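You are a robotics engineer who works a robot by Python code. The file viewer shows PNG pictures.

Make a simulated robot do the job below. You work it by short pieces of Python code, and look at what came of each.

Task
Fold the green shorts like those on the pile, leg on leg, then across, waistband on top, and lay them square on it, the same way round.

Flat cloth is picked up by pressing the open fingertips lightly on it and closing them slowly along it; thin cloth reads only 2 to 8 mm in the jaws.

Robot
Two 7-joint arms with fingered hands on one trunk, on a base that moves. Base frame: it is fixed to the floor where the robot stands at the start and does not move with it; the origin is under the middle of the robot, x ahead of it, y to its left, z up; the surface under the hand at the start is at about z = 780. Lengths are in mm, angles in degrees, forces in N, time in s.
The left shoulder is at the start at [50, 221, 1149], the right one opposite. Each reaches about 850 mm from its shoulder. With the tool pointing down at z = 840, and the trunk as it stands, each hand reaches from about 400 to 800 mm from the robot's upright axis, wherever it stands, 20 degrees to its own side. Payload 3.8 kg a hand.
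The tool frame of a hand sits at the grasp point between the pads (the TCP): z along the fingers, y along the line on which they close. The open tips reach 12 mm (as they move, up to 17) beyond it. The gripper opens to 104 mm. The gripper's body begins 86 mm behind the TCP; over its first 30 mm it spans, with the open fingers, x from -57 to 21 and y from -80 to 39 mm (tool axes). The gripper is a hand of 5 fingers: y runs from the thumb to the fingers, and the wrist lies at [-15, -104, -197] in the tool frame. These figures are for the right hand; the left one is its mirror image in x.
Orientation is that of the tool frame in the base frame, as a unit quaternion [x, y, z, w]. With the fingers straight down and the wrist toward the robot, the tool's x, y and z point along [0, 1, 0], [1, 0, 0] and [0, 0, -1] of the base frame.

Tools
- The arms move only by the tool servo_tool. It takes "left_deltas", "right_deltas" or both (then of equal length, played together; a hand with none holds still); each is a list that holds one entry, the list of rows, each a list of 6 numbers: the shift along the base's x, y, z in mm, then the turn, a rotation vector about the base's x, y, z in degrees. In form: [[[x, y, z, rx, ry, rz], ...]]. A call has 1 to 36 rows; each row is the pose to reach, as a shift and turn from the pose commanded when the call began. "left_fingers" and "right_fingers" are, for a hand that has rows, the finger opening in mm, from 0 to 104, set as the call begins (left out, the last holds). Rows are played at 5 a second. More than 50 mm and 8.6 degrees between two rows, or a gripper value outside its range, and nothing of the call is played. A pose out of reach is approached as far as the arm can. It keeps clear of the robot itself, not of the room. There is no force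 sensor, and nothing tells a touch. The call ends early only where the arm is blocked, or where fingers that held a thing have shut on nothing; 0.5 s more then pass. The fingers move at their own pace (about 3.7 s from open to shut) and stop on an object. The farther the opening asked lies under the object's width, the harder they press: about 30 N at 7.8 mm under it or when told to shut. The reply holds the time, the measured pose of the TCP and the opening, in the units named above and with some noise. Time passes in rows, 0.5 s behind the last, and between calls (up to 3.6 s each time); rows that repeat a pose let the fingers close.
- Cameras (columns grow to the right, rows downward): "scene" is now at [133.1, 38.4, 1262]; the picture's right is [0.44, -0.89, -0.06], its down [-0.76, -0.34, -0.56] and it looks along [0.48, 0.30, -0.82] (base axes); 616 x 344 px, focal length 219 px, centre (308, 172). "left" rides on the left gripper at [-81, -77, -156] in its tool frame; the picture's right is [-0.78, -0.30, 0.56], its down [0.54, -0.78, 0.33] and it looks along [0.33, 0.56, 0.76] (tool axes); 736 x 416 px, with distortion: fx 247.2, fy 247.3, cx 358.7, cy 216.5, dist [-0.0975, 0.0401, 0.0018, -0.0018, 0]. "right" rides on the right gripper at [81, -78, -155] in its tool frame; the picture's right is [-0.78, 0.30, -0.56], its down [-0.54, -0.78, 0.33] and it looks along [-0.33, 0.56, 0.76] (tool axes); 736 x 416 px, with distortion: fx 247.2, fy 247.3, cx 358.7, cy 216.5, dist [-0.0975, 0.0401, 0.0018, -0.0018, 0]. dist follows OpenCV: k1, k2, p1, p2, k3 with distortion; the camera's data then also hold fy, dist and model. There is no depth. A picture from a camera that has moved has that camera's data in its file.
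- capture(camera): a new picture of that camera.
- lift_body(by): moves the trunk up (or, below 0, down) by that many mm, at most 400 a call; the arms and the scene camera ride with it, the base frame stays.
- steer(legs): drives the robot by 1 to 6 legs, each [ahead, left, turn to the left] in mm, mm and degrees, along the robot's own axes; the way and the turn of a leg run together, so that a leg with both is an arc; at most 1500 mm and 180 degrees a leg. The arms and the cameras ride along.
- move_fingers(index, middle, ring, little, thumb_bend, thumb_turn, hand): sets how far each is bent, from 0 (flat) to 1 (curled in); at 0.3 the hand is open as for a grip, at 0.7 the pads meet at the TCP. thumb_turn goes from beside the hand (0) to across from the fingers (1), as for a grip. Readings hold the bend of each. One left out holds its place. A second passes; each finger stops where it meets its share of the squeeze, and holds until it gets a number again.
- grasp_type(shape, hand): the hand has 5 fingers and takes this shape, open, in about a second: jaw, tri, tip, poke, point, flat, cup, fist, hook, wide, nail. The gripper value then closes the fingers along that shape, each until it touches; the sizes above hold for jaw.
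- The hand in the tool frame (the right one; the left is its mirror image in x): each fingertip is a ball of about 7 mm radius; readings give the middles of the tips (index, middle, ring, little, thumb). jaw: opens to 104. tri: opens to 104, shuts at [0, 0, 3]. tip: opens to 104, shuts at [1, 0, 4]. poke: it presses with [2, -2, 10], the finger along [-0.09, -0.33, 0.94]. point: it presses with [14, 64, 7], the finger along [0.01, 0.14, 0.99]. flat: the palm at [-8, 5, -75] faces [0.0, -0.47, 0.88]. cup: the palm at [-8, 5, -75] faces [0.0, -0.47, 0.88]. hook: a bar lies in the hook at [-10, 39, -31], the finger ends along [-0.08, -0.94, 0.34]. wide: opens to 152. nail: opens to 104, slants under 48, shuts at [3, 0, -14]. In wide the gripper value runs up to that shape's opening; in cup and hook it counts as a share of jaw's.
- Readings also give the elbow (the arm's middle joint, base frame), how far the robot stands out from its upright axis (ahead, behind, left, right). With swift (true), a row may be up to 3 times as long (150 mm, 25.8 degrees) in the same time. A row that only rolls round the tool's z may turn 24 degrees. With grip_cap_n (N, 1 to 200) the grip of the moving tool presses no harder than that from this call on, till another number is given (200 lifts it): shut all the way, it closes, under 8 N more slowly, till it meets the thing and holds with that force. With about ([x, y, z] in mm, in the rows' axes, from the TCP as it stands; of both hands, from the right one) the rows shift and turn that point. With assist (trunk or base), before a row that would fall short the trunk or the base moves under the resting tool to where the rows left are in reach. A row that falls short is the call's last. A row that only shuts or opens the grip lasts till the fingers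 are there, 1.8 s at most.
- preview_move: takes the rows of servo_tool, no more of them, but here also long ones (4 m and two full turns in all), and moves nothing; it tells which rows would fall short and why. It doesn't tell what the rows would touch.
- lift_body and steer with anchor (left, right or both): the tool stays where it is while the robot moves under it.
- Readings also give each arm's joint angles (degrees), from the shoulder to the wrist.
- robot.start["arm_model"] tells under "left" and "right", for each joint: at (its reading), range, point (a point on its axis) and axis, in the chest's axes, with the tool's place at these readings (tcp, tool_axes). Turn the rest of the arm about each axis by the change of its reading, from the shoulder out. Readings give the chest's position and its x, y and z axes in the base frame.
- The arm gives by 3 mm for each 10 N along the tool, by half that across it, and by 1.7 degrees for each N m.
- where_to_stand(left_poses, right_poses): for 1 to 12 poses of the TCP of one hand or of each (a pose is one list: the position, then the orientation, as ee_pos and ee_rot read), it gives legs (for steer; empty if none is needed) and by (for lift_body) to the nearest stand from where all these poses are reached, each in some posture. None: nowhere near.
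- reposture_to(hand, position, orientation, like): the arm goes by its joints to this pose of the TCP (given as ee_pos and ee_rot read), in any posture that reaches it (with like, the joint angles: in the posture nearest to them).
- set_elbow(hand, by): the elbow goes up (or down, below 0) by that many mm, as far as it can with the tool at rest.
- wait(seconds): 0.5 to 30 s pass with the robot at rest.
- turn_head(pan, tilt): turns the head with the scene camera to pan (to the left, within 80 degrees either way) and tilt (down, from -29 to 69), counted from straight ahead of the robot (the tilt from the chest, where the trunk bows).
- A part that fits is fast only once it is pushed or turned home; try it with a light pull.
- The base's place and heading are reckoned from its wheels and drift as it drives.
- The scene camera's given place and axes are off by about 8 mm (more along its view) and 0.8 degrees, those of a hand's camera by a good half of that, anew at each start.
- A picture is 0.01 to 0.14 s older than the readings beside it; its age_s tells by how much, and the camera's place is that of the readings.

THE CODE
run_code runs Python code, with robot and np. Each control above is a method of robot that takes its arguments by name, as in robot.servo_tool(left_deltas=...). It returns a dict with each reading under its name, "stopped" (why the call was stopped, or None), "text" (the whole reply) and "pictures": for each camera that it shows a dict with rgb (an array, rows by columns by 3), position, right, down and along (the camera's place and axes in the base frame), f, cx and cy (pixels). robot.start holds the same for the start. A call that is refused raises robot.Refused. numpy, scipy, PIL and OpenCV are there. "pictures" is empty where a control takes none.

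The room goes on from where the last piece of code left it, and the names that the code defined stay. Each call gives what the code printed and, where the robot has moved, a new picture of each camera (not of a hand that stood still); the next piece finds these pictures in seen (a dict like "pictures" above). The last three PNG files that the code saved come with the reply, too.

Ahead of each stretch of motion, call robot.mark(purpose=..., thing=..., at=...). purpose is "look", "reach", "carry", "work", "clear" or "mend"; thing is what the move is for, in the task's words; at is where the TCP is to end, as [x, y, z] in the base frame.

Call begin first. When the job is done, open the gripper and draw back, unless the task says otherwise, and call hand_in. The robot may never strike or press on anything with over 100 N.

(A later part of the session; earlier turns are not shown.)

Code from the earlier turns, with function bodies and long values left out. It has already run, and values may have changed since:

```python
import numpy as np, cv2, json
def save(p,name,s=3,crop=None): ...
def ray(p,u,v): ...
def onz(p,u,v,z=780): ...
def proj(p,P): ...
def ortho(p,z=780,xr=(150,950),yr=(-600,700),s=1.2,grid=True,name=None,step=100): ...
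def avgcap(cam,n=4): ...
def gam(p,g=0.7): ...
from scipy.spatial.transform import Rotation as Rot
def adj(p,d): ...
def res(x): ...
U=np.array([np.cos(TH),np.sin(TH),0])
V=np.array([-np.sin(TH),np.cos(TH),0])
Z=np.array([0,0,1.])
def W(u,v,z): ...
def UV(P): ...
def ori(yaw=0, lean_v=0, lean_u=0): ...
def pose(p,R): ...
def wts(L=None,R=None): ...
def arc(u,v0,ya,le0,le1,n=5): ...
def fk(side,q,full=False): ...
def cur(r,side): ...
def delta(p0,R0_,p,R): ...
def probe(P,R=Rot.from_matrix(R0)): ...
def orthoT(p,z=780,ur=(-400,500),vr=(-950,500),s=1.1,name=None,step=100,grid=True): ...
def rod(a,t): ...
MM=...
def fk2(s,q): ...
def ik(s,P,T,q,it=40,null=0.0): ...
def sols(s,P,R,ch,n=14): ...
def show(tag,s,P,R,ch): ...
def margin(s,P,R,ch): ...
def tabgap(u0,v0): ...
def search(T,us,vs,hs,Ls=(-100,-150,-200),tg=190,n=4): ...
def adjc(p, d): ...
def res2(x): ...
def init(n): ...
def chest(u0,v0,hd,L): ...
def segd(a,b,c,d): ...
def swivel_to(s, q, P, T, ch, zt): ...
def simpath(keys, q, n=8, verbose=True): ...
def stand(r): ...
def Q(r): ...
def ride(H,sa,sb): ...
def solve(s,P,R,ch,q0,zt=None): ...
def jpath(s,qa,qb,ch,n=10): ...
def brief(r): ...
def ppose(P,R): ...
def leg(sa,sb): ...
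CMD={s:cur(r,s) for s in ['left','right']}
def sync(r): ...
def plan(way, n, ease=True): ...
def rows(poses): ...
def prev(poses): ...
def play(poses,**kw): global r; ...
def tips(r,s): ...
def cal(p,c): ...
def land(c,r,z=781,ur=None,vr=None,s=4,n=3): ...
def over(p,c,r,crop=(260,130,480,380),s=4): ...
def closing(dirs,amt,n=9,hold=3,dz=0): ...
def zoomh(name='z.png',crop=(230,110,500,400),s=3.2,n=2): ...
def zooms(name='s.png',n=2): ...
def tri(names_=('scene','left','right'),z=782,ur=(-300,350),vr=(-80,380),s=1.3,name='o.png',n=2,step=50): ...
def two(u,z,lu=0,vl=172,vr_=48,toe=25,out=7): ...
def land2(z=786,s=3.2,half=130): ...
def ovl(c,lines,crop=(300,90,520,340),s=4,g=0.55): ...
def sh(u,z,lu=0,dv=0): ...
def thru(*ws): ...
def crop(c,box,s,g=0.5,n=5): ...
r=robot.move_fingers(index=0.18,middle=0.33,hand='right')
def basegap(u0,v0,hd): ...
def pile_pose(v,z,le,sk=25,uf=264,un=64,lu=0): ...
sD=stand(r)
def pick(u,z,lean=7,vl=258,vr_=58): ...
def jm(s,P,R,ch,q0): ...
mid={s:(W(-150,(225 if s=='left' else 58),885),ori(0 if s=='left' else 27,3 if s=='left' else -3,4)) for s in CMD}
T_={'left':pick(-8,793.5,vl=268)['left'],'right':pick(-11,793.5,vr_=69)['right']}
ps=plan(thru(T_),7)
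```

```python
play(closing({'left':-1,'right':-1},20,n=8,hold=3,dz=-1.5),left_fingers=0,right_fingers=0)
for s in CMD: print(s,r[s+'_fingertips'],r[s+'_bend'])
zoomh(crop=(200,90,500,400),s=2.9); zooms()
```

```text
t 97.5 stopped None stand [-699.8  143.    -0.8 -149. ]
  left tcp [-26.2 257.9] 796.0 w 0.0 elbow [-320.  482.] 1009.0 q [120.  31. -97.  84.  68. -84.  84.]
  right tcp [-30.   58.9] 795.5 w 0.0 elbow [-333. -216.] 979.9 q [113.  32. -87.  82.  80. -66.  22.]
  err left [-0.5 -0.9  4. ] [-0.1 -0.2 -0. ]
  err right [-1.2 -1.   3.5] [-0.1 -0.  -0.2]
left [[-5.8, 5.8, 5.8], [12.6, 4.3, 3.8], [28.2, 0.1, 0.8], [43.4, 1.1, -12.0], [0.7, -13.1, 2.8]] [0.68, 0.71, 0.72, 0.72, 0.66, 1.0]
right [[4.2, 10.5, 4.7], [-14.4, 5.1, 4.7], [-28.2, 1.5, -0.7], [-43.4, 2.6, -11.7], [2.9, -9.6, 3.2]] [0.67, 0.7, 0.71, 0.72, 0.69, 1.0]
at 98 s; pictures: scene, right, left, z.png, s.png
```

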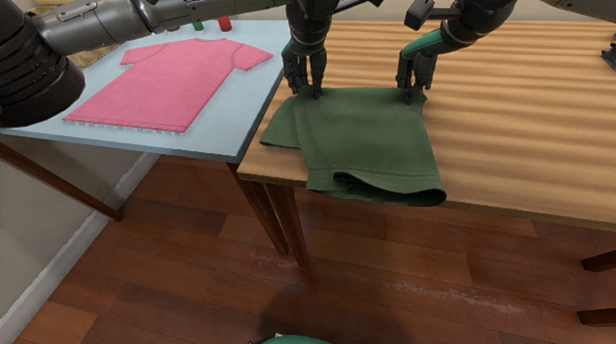

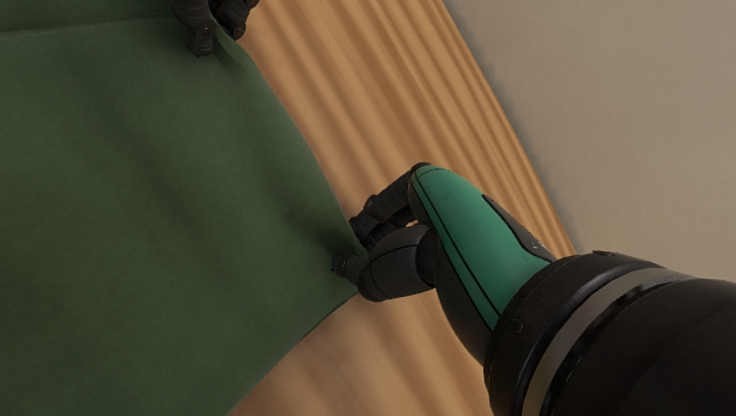

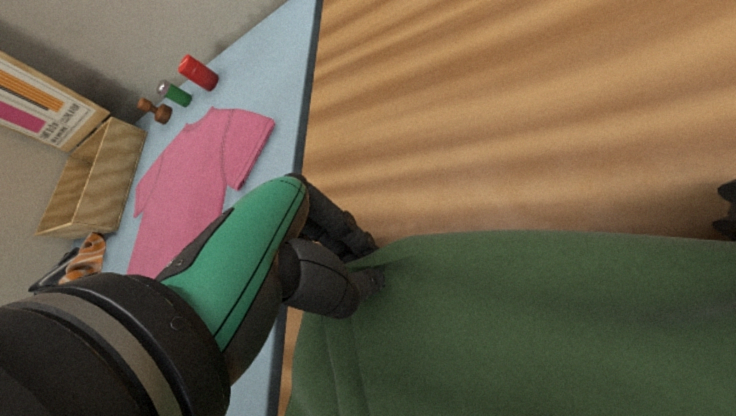

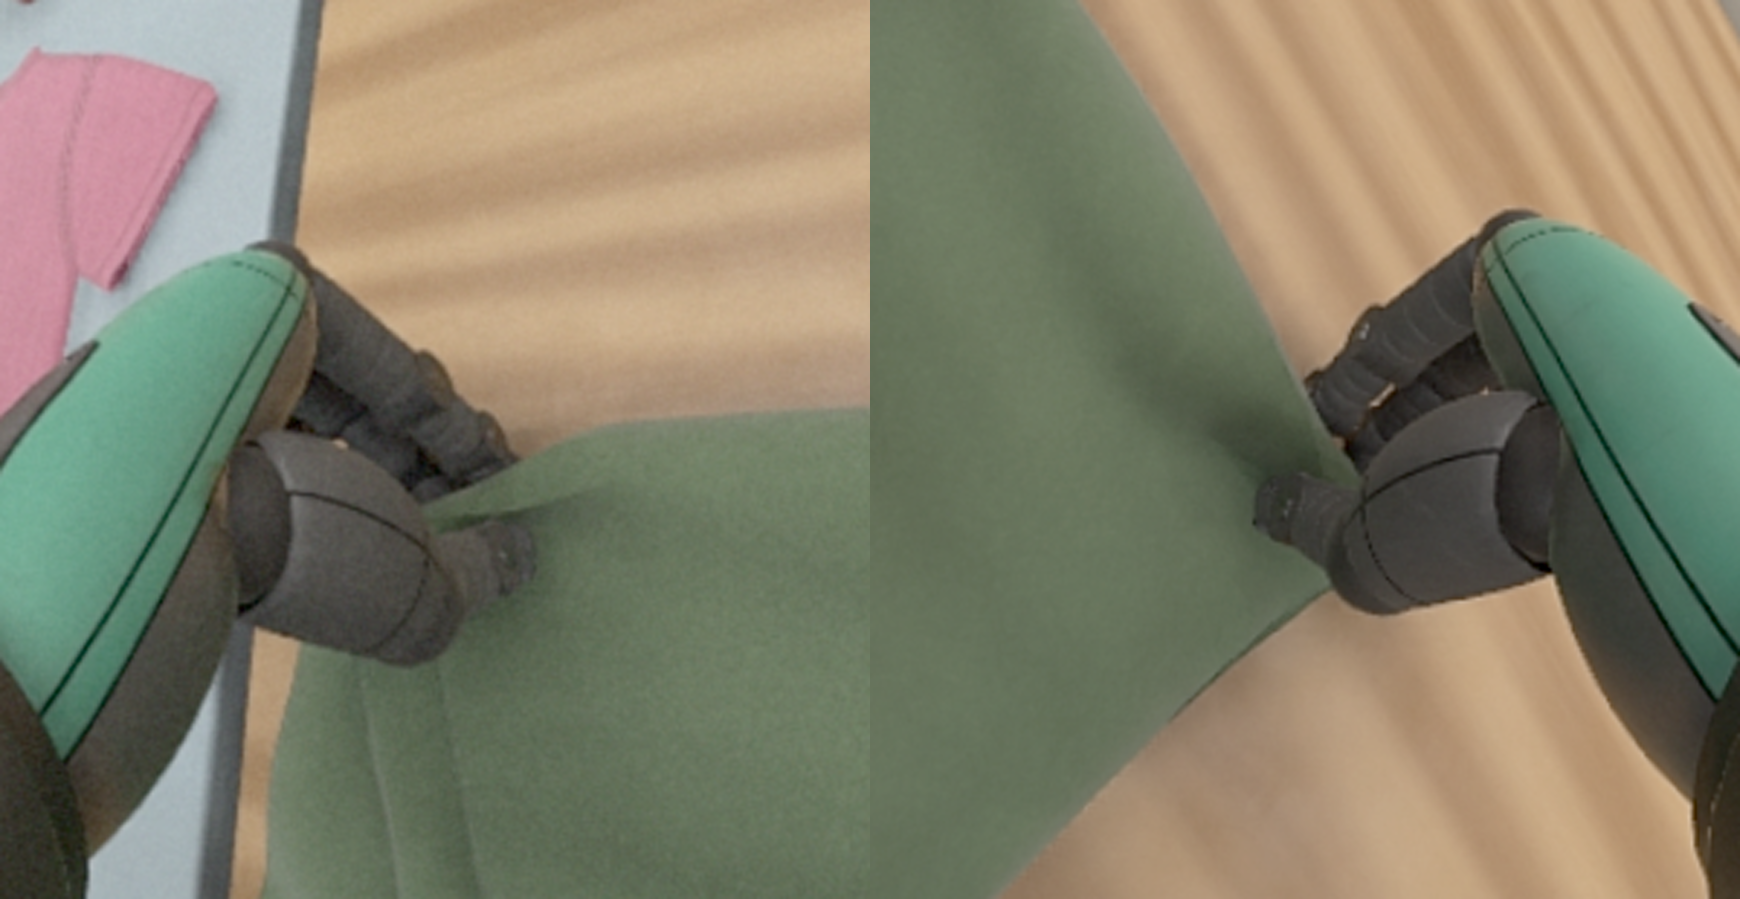

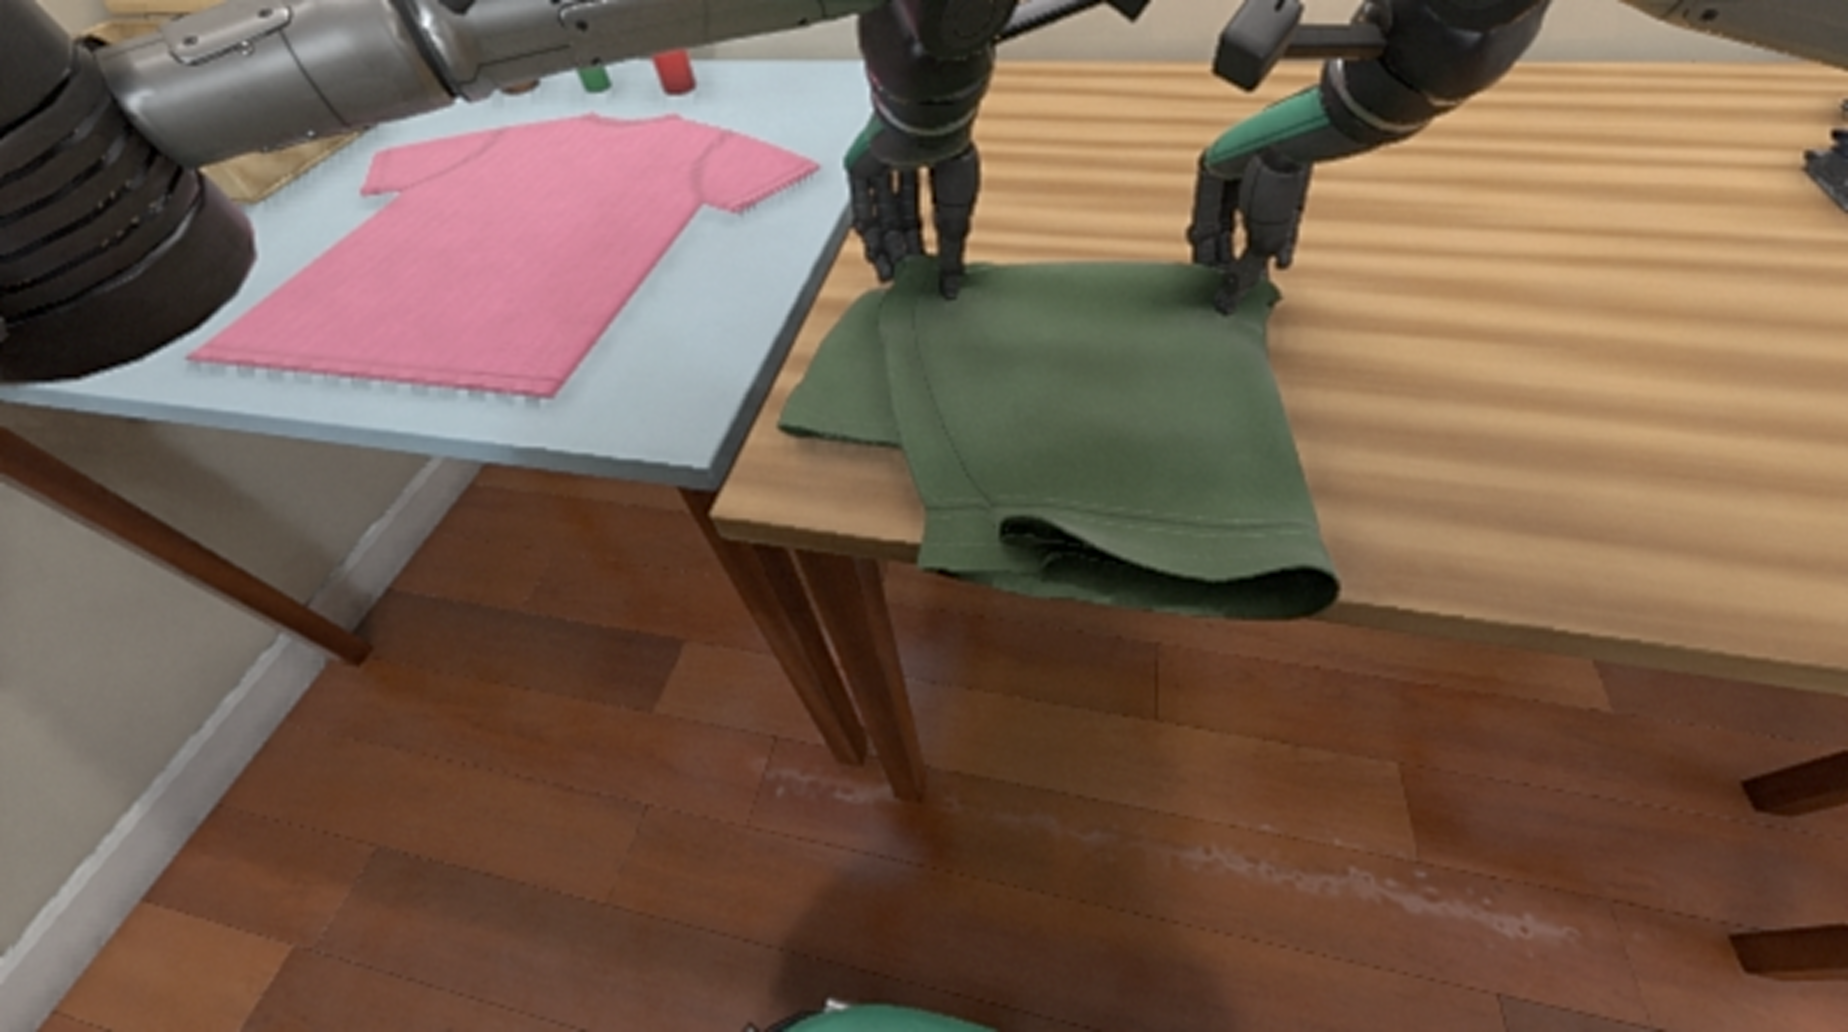

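```python
robot.mark(purpose='carry',thing='folded green shorts to the pile',at=W(164,-640,822).tolist())
G0={s:(CMD[s][0].copy(),CMD[s][1]) for s in CMD}
ps=plan({s:[(G0[s][0]+110*Z-12*U,G0[s][1])] for s in CMD},8)
play(ps); zoomh(crop=(150,20,590,416),s=2); zooms()
for s in CMD: print(s,r[s+'_fingertips'])
```

```text
t 100.0 stopped None stand [-699.8  143.1   -0.8 -149. ]
  left tcp [-38.  258.2] 902.5 w 0.0 elbow [-329.  479.] 1054.2 q [130.  30. -92.  82.  75. -94.  79.]
  right tcp [-41.5  59.7] 903.0 w 0.0 elbow [-335. -209.] 1026.0 q [123.  31. -83.  80.  86. -77.  21.]
  err left [-0.3 -0.5  0.5] [-0.1 -0.2  0. ]
  err right [-0.9 -0.2  1. ] [-0.2 -0.1 -0.2]
left [[-5.7, 4.6, 5.1], [9.4, 4.3, 5.8], [28.2, 0.1, 0.8], [43.4, 1.1, -12.0], [0.7, -13.1, 2.8]]
right [[6.7, 10.3, 5.0], [-9.9, 4.9, 4.7], [-28.0, 0.3, -1.1], [-43.4, 2.6, -11.7], [4.8, -8.2, 3.2]]
at 100 s; pictures: scene, right, left, z.png, s.png
```

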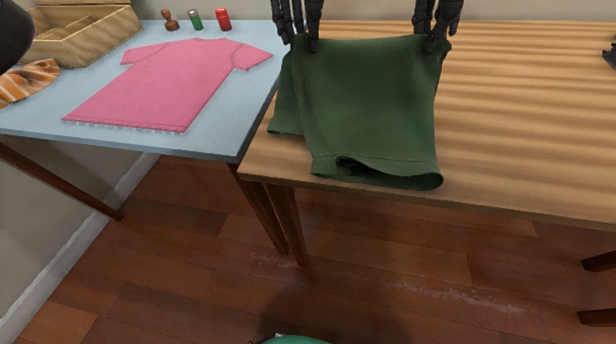

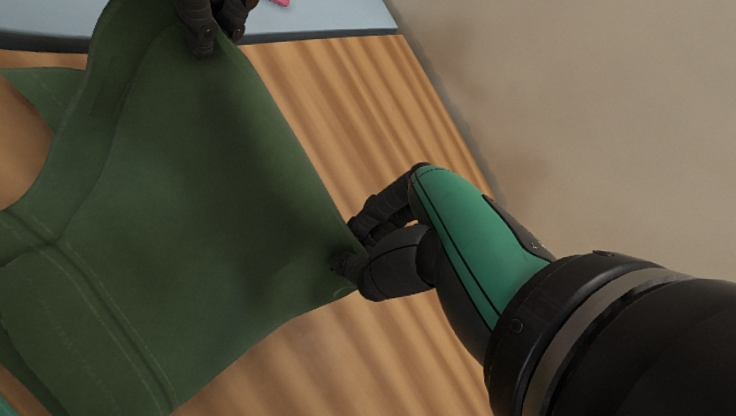

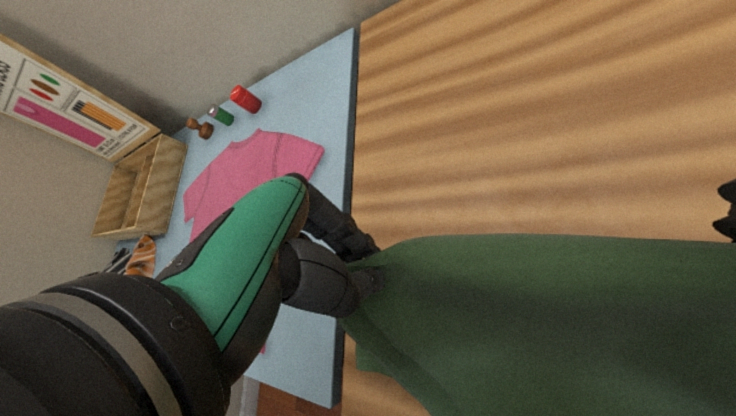

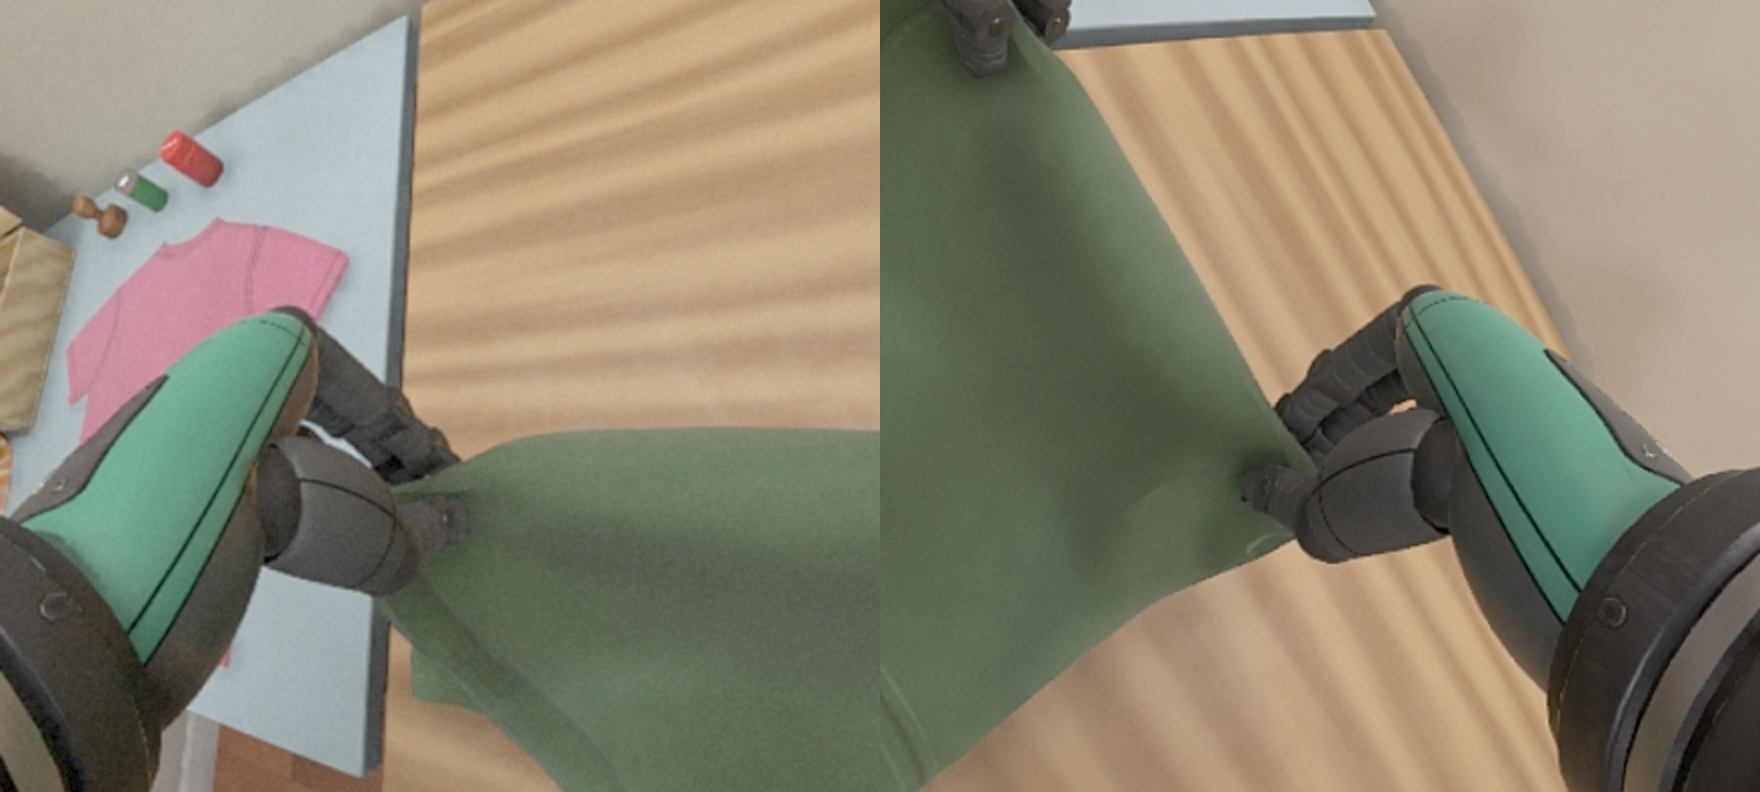

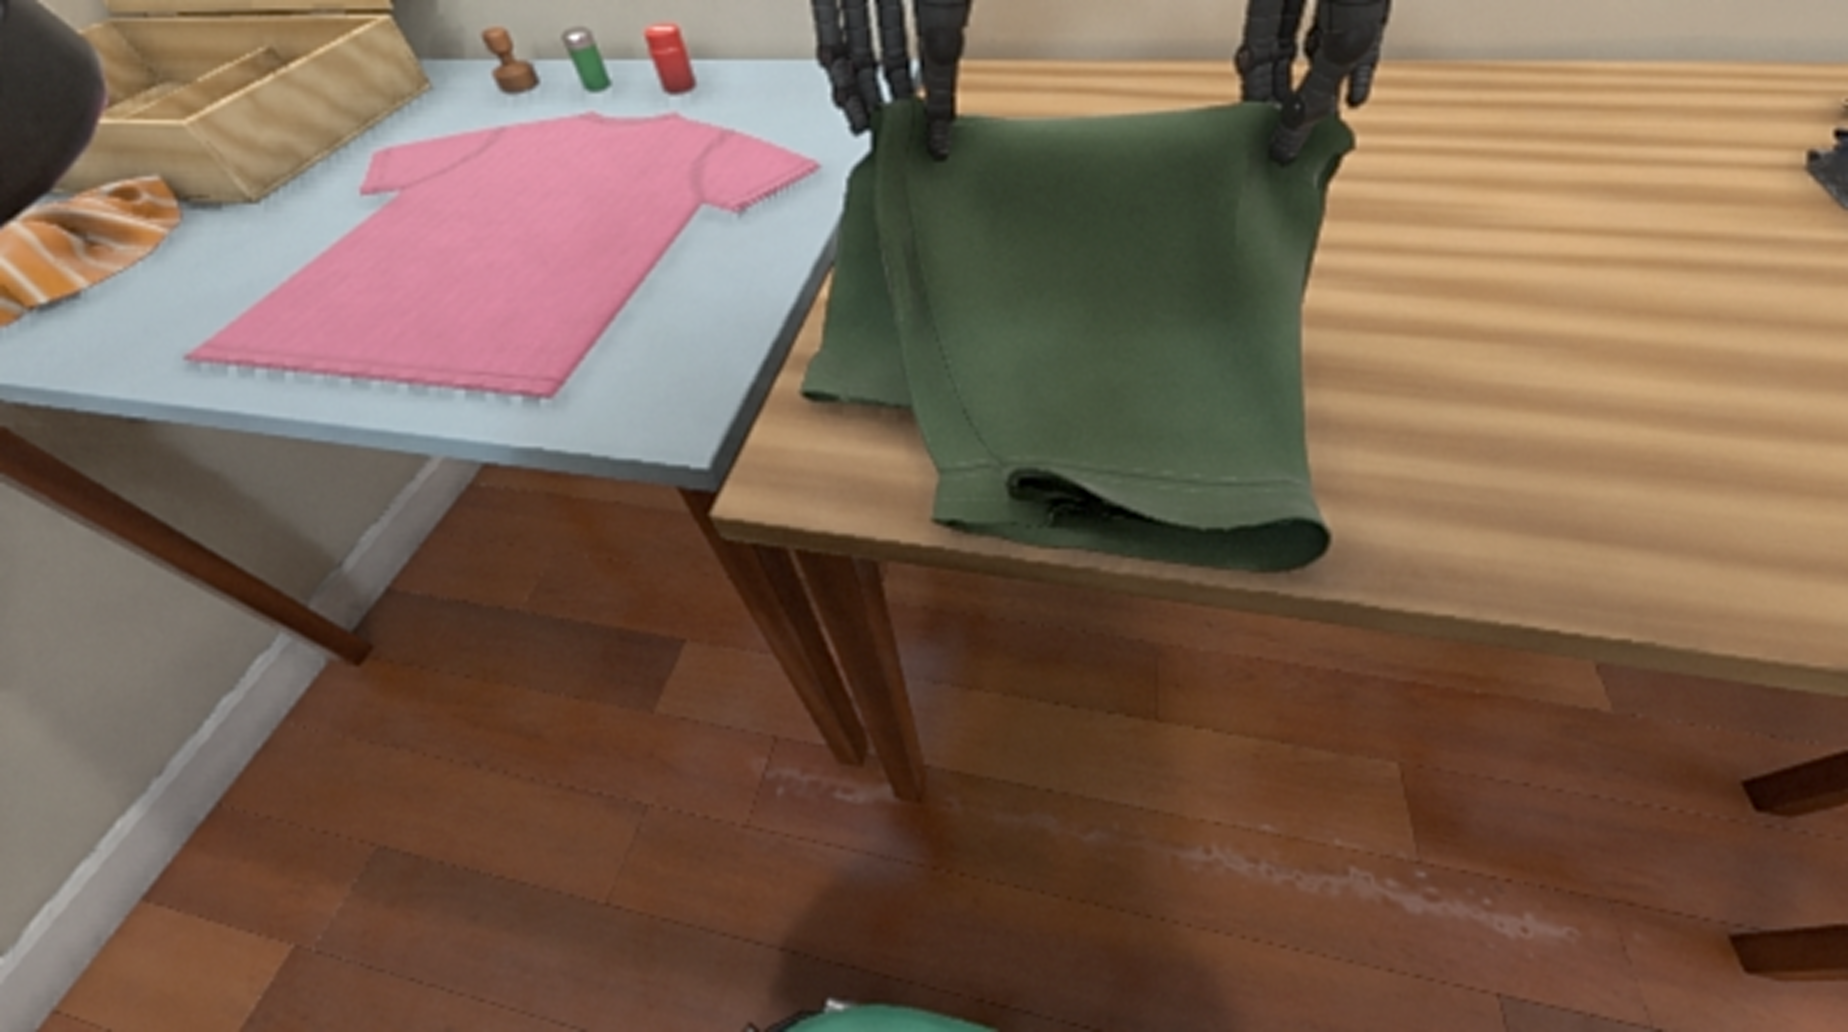

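```python
OFF={'left':100.0,'right':-100.0}
GU={'left':UV(G0['left'][0])[0],'right':UV(G0['right'][0])[0]}; print(GU,UV(G0['left'][0]),UV(G0['right'][0]))
def pair(u,v,z,psi,fl=0,al=0,sk=28,half=100.0):
    # psi: turn of the fold line; fl: lean toward the fingers' side; al: lean along the fold toward the right hand
    Rz=Rot.from_rotvec(Z*np.radians(psi)); o={}
    for s in OFF:
        d=Rz.apply(V*np.sign(OFF[s])*half+U*(1.5 if s=='left' else -1.5))
        o[s]=(W(u,v,z)+d,Rz*ori(sk,-al,fl))
    return o
ws=[pair(-60,160,985,0,6,2),pair(-80,161,1045,-12,7,3),pair(-100,163,1070,-35,8,3),pair(-120,164,1072,-60,9,4),pair(-135,165,1072,-85,10,4)]
ps=plan(thru(*ws),24)
s1=(-462,-410,-5,-150); sP=(-462,-410,-24,-150); H1=ride(ws[-1],sD,s1); print({s:UV(H1[s][0]) for s in H1})
K=[('now',sD,dict(CMD))]+[(f'w{i}',sD,w) for i,w in enumerate(ws)]+[('ride',s1,H1),('turn',sP,H1),('start',sP,pair(164,-440,1030,-90,12,5)),('mid',sP,pair(164,-560,935,-90,14,5)),('end',sP,pair(164,-640,822,-90,18,5))]
simpath(K,Q(r)); ok=prev(ps)
print('min sep',min(np.linalg.norm(a[0]-b[0]) for a,b in zip(ps['left'],ps['right'])),max(np.linalg.norm(a[0]-b[0]) for a,b in zip(ps['left'],ps['right'])))
```

```text
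{'left': np.float64(-25.527324707861954), 'right': np.float64(-28.527324707861947)} [-25.5 258.7] [-28.5  59.7]
{'left': array([ 202.9, -429.6]), 'right': array([   2.9, -429.4])}
now arm gap 196
    left err 0 [129.  30. -93.  83.  75. -93.  79.] elbow [-327.  481.] 1056 min 1056
    right err 0 [122.  32. -83.  81.  86. -76.  21.] elbow [-332. -213.] 1027 min 1027
w0 arm gap 194
    left err 0 [ 138.   26.  -91.   79.   78. -103.   74.] elbow [-335.  463.] 1095 min 1061
    right err 0 [128.  33. -77.  80.  92. -81.  22.] elbow [-342. -218.] 1053 min 1030
w1 arm gap 192
    left err 0 [ 142.   24.  -88.   71.   80. -102.   57.] elbow [-342.  452.] 1116 min 1098
    right err 0 [135.  33. -76.  84.  93. -89.  39.] elbow [-356. -219.] 1086 min 1057
w2 arm gap 189
    left err 0 [141.  22. -83.  63.  84. -96.  31.] elbow [-339.  441.] 1117 min 1116
    right err 0 [ 143.   31.  -78.   92.   92. -100.   70.] elbow [-369. -209.] 1120 min 1090
w3 arm gap 188
    left err 0 [138.  18. -79.  56.  90. -91.   6.] elbow [-330.  423.] 1109 min 1109
    right err 0 [ 150.   23.  -80.   95.   95. -112.  103.] elbow [-373. -172.] 1151 min 1124
w4 arm gap 153
    left err 0 [136.  11. -74.  46.  97. -91. -19.] elbow [-322.  387.] 1105 min 1105
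    right err 0 [ 165.   10.  -96.   86.  113. -112.  128.] elbow [-412. -106.] 1206 min 1157
ride arm gap 153
    left err 0 [137.  11. -74.  45.  97. -91. -19.] elbow [ -67. -195.] 1105 min 1105
    right err 0 [ 165.   10.  -96.   85.  113. -112.  128.] elbow [-193. -679.] 1206 min 1206
turn arm gap 158
    left err 0 [137.  45. -74.  73.  95. -97.  -8.] elbow [  -9. -164.] 1077 min 1077
    right err 0 [ 164.  -13.  -90.   64.  111. -107.  115.] elbow [-256. -642.] 1195 min 1195
start arm gap 157
    left err 0 [133.  40. -77.  61.  91. -91. -18.] elbow [   4. -195.] 1068 min 1068
    right err 0 [ 158.  -16.  -95.   59.  107. -101.  113.] elbow [-229. -636.] 1168 min 1168
mid arm gap 161
    left err 0 [125.  27. -81.  58.  86. -81. -10.] elbow [  18. -267.] 1040 min 1040
    right err 0 [ 150.    8. -103.   89.  100.  -87.  119.] elbow [-240. -763.] 1152 min 1152
end arm gap 178
    left err 0 [116.  11. -87.  44.  81. -72.  -9.] elbow [   9. -350.] 999 min 999
    right err 0 [ 142.   21. -113.  102.   89.  -74.  122.] elbow [-252. -833.] 1105 min 1105
every row is in reach
min sep 199.08098204660695 200.5215297785719
at 100 s; pictures: scene
```

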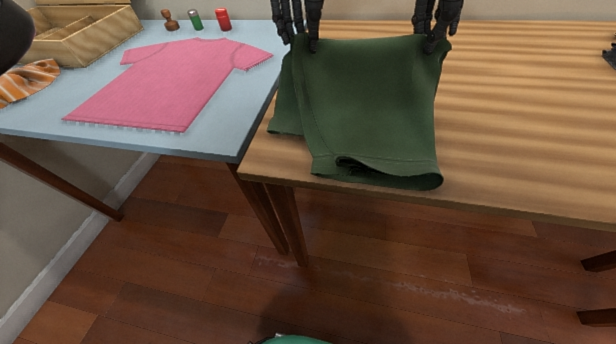

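```python
play(ps); zoomh(crop=(100,20,690,416),s=1.5); zooms()
for s in CMD: print(s,r[s+'_fingertips'])
```

```text
t 105.3 stopped None stand [-699.8  143.1   -0.8 -149. ]
  left tcp [-35.7 172.5] 1072.6 w 0.0 elbow [-324.  381.] 1103.1 q [136.  10. -72.  43.  95. -92. -20.]
  right tcp [-235.1  157.8] 1072.8 w 0.0 elbow [-404. -104.] 1194.2 q [ 162.   10.  -92.   84.  110. -115.  128.]
  err left [-0.5  0.1  0.6] [-0.3 -0.   0.1]
  err right [-0.4 -0.1  0.8] [-0.2  0.2 -0.2]
left [[-6.6, 6.4, 5.3], [9.4, 4.3, 5.8], [28.2, 0.1, 0.8], [43.4, 1.1, -12.0], [-1.8, -12.5, 2.9]]
right [[6.7, 10.3, 5.0], [-9.9, 4.9, 4.7], [-28.0, 0.3, -1.1], [-43.4, 2.6, -11.7], [4.1, -7.8, 2.8]]
at 106 s; pictures: scene, right, left, z.png, s.png
```

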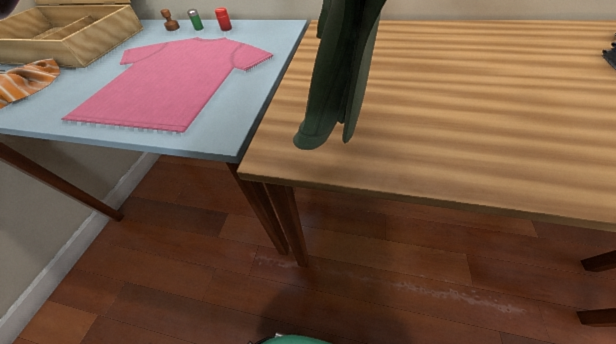

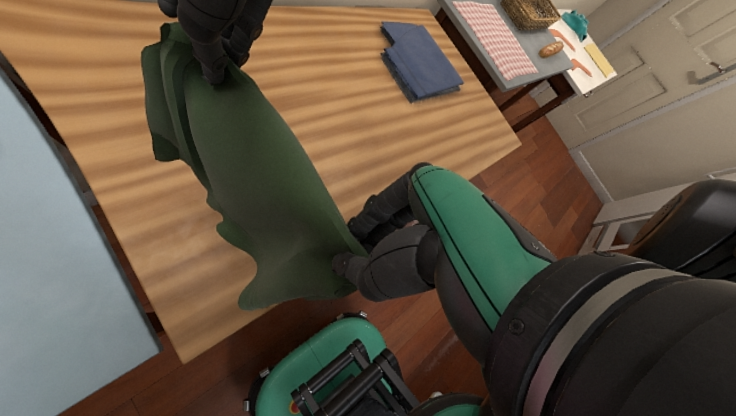

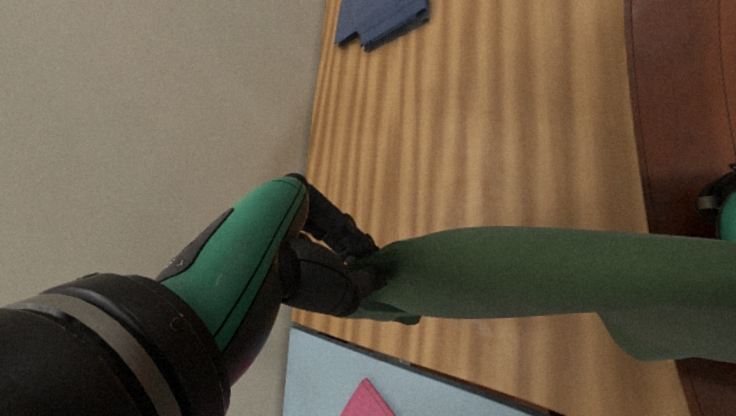

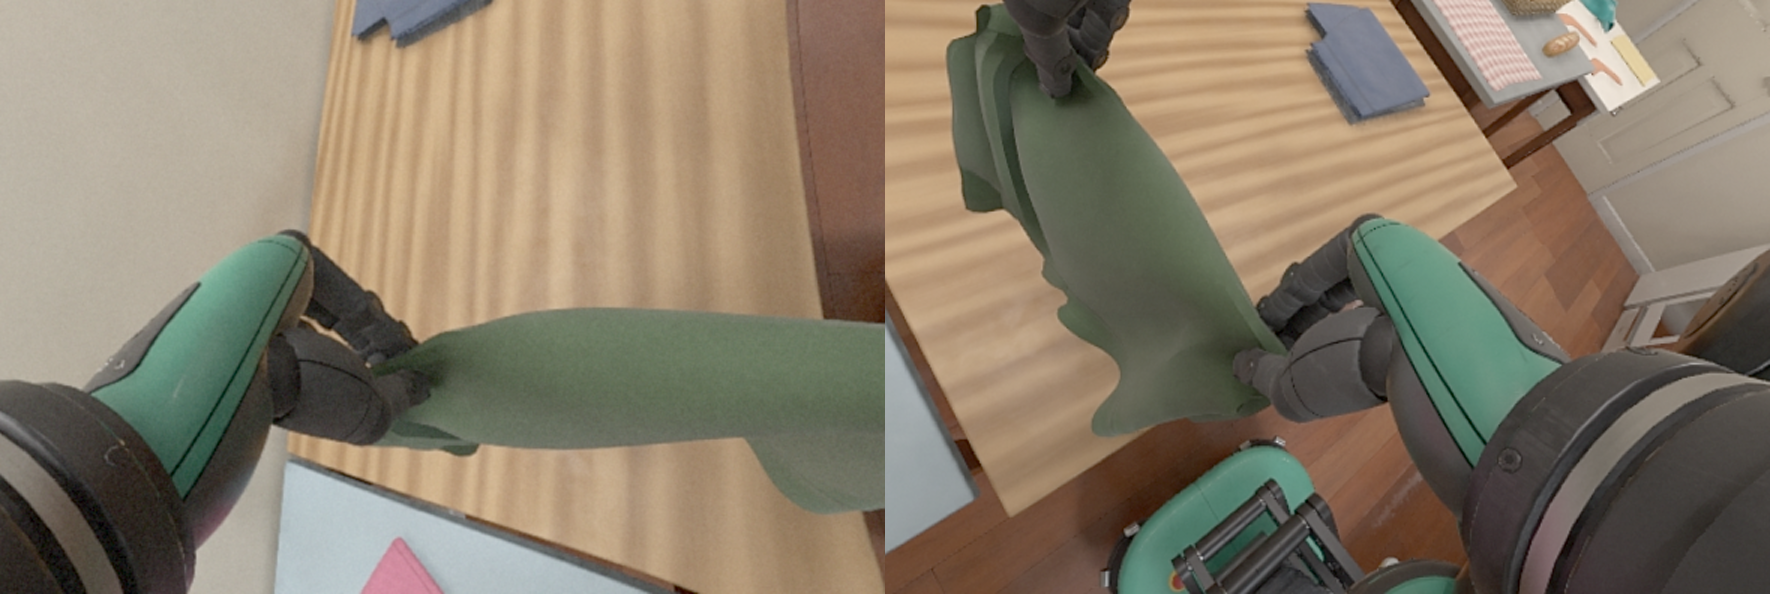

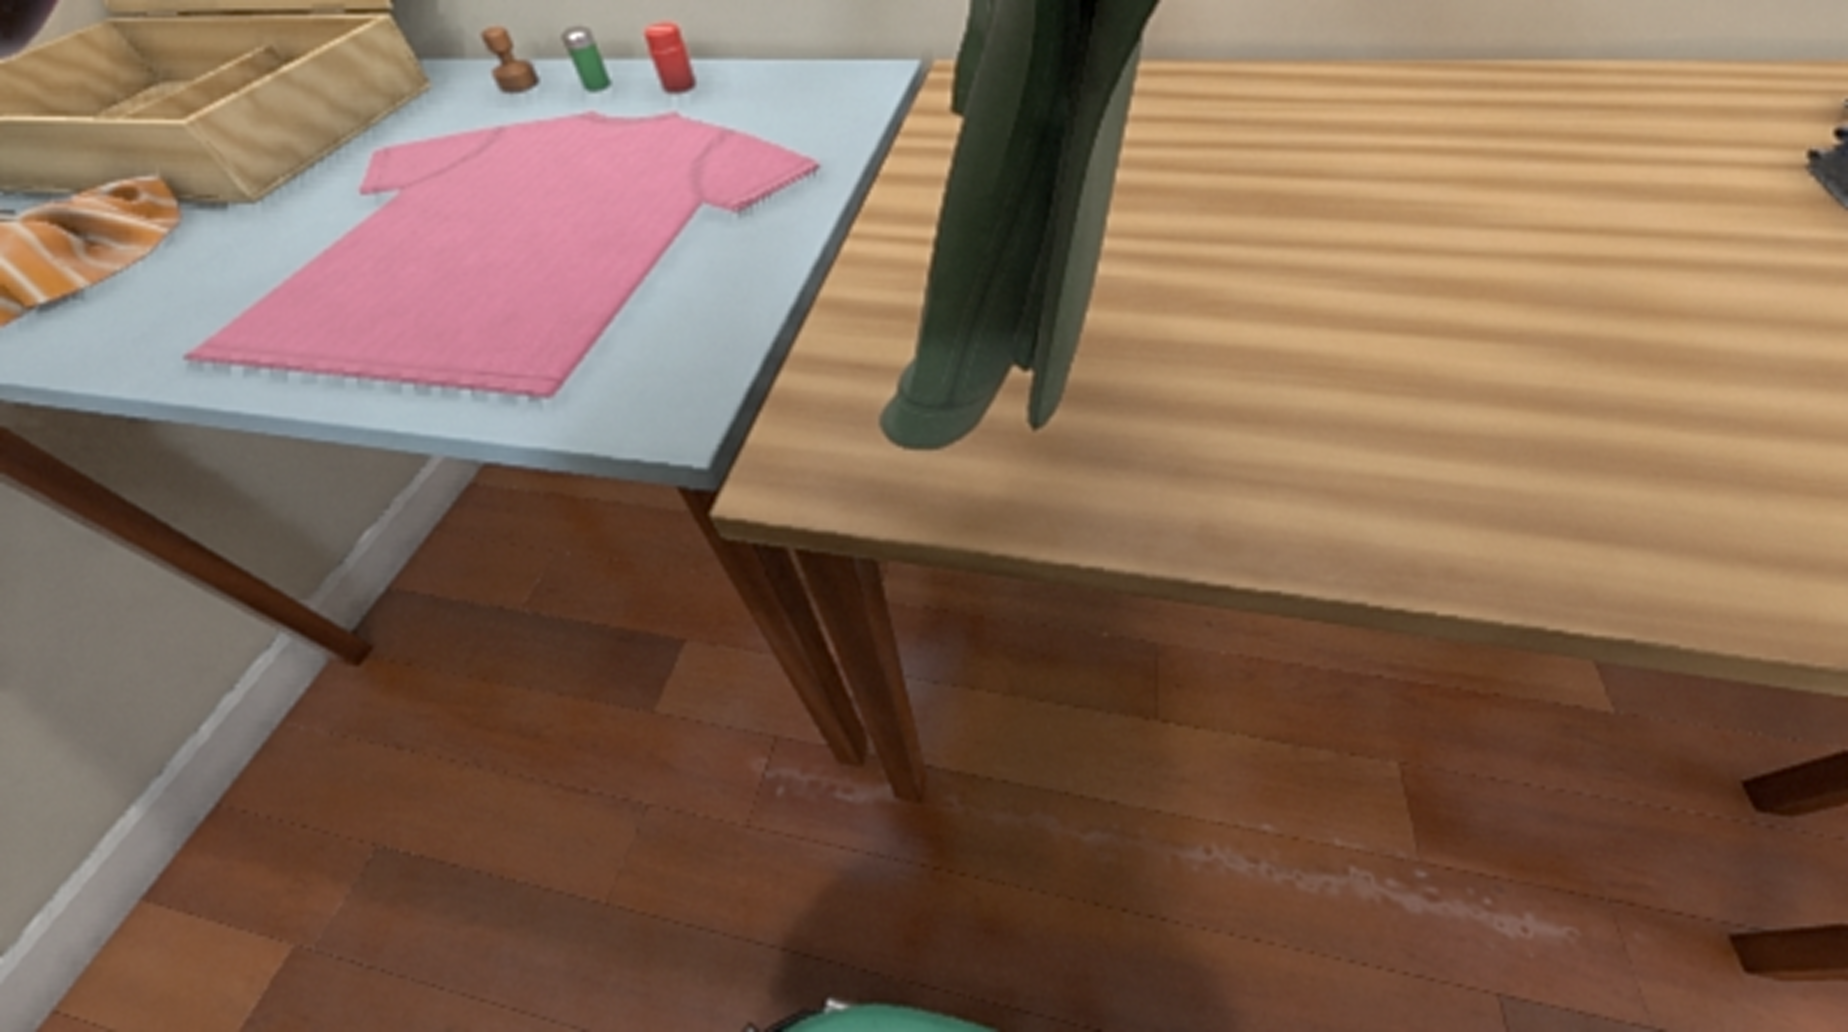

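```python
r=robot.steer(legs=[leg(stand(r),(-468,-405,-5))]); sync(r); brief(r)
zooms(); PP=tri(ur=(-300,440),vr=(-860,-300),z=801,s=1.08); zoomh(crop=(100,20,690,416),s=1.5)
```

```text
t 110.8 stopped None stand [-482.6 -398.2   -5.9 -150. ]
  left tcp [ 186.8 -426.3] 1071.6 w 0.0 elbow [ -84. -193.] 1102.0 q [136.  10. -72.  43.  95. -92. -20.]
  right tcp [ -14.  -423.7] 1072.4 w 0.0 elbow [-203. -670.] 1194.1 q [ 161.   10.  -92.   84.  110. -115.  128.]
at 112 s; pictures: scene, right, left, s.png, o.png, z.png
```

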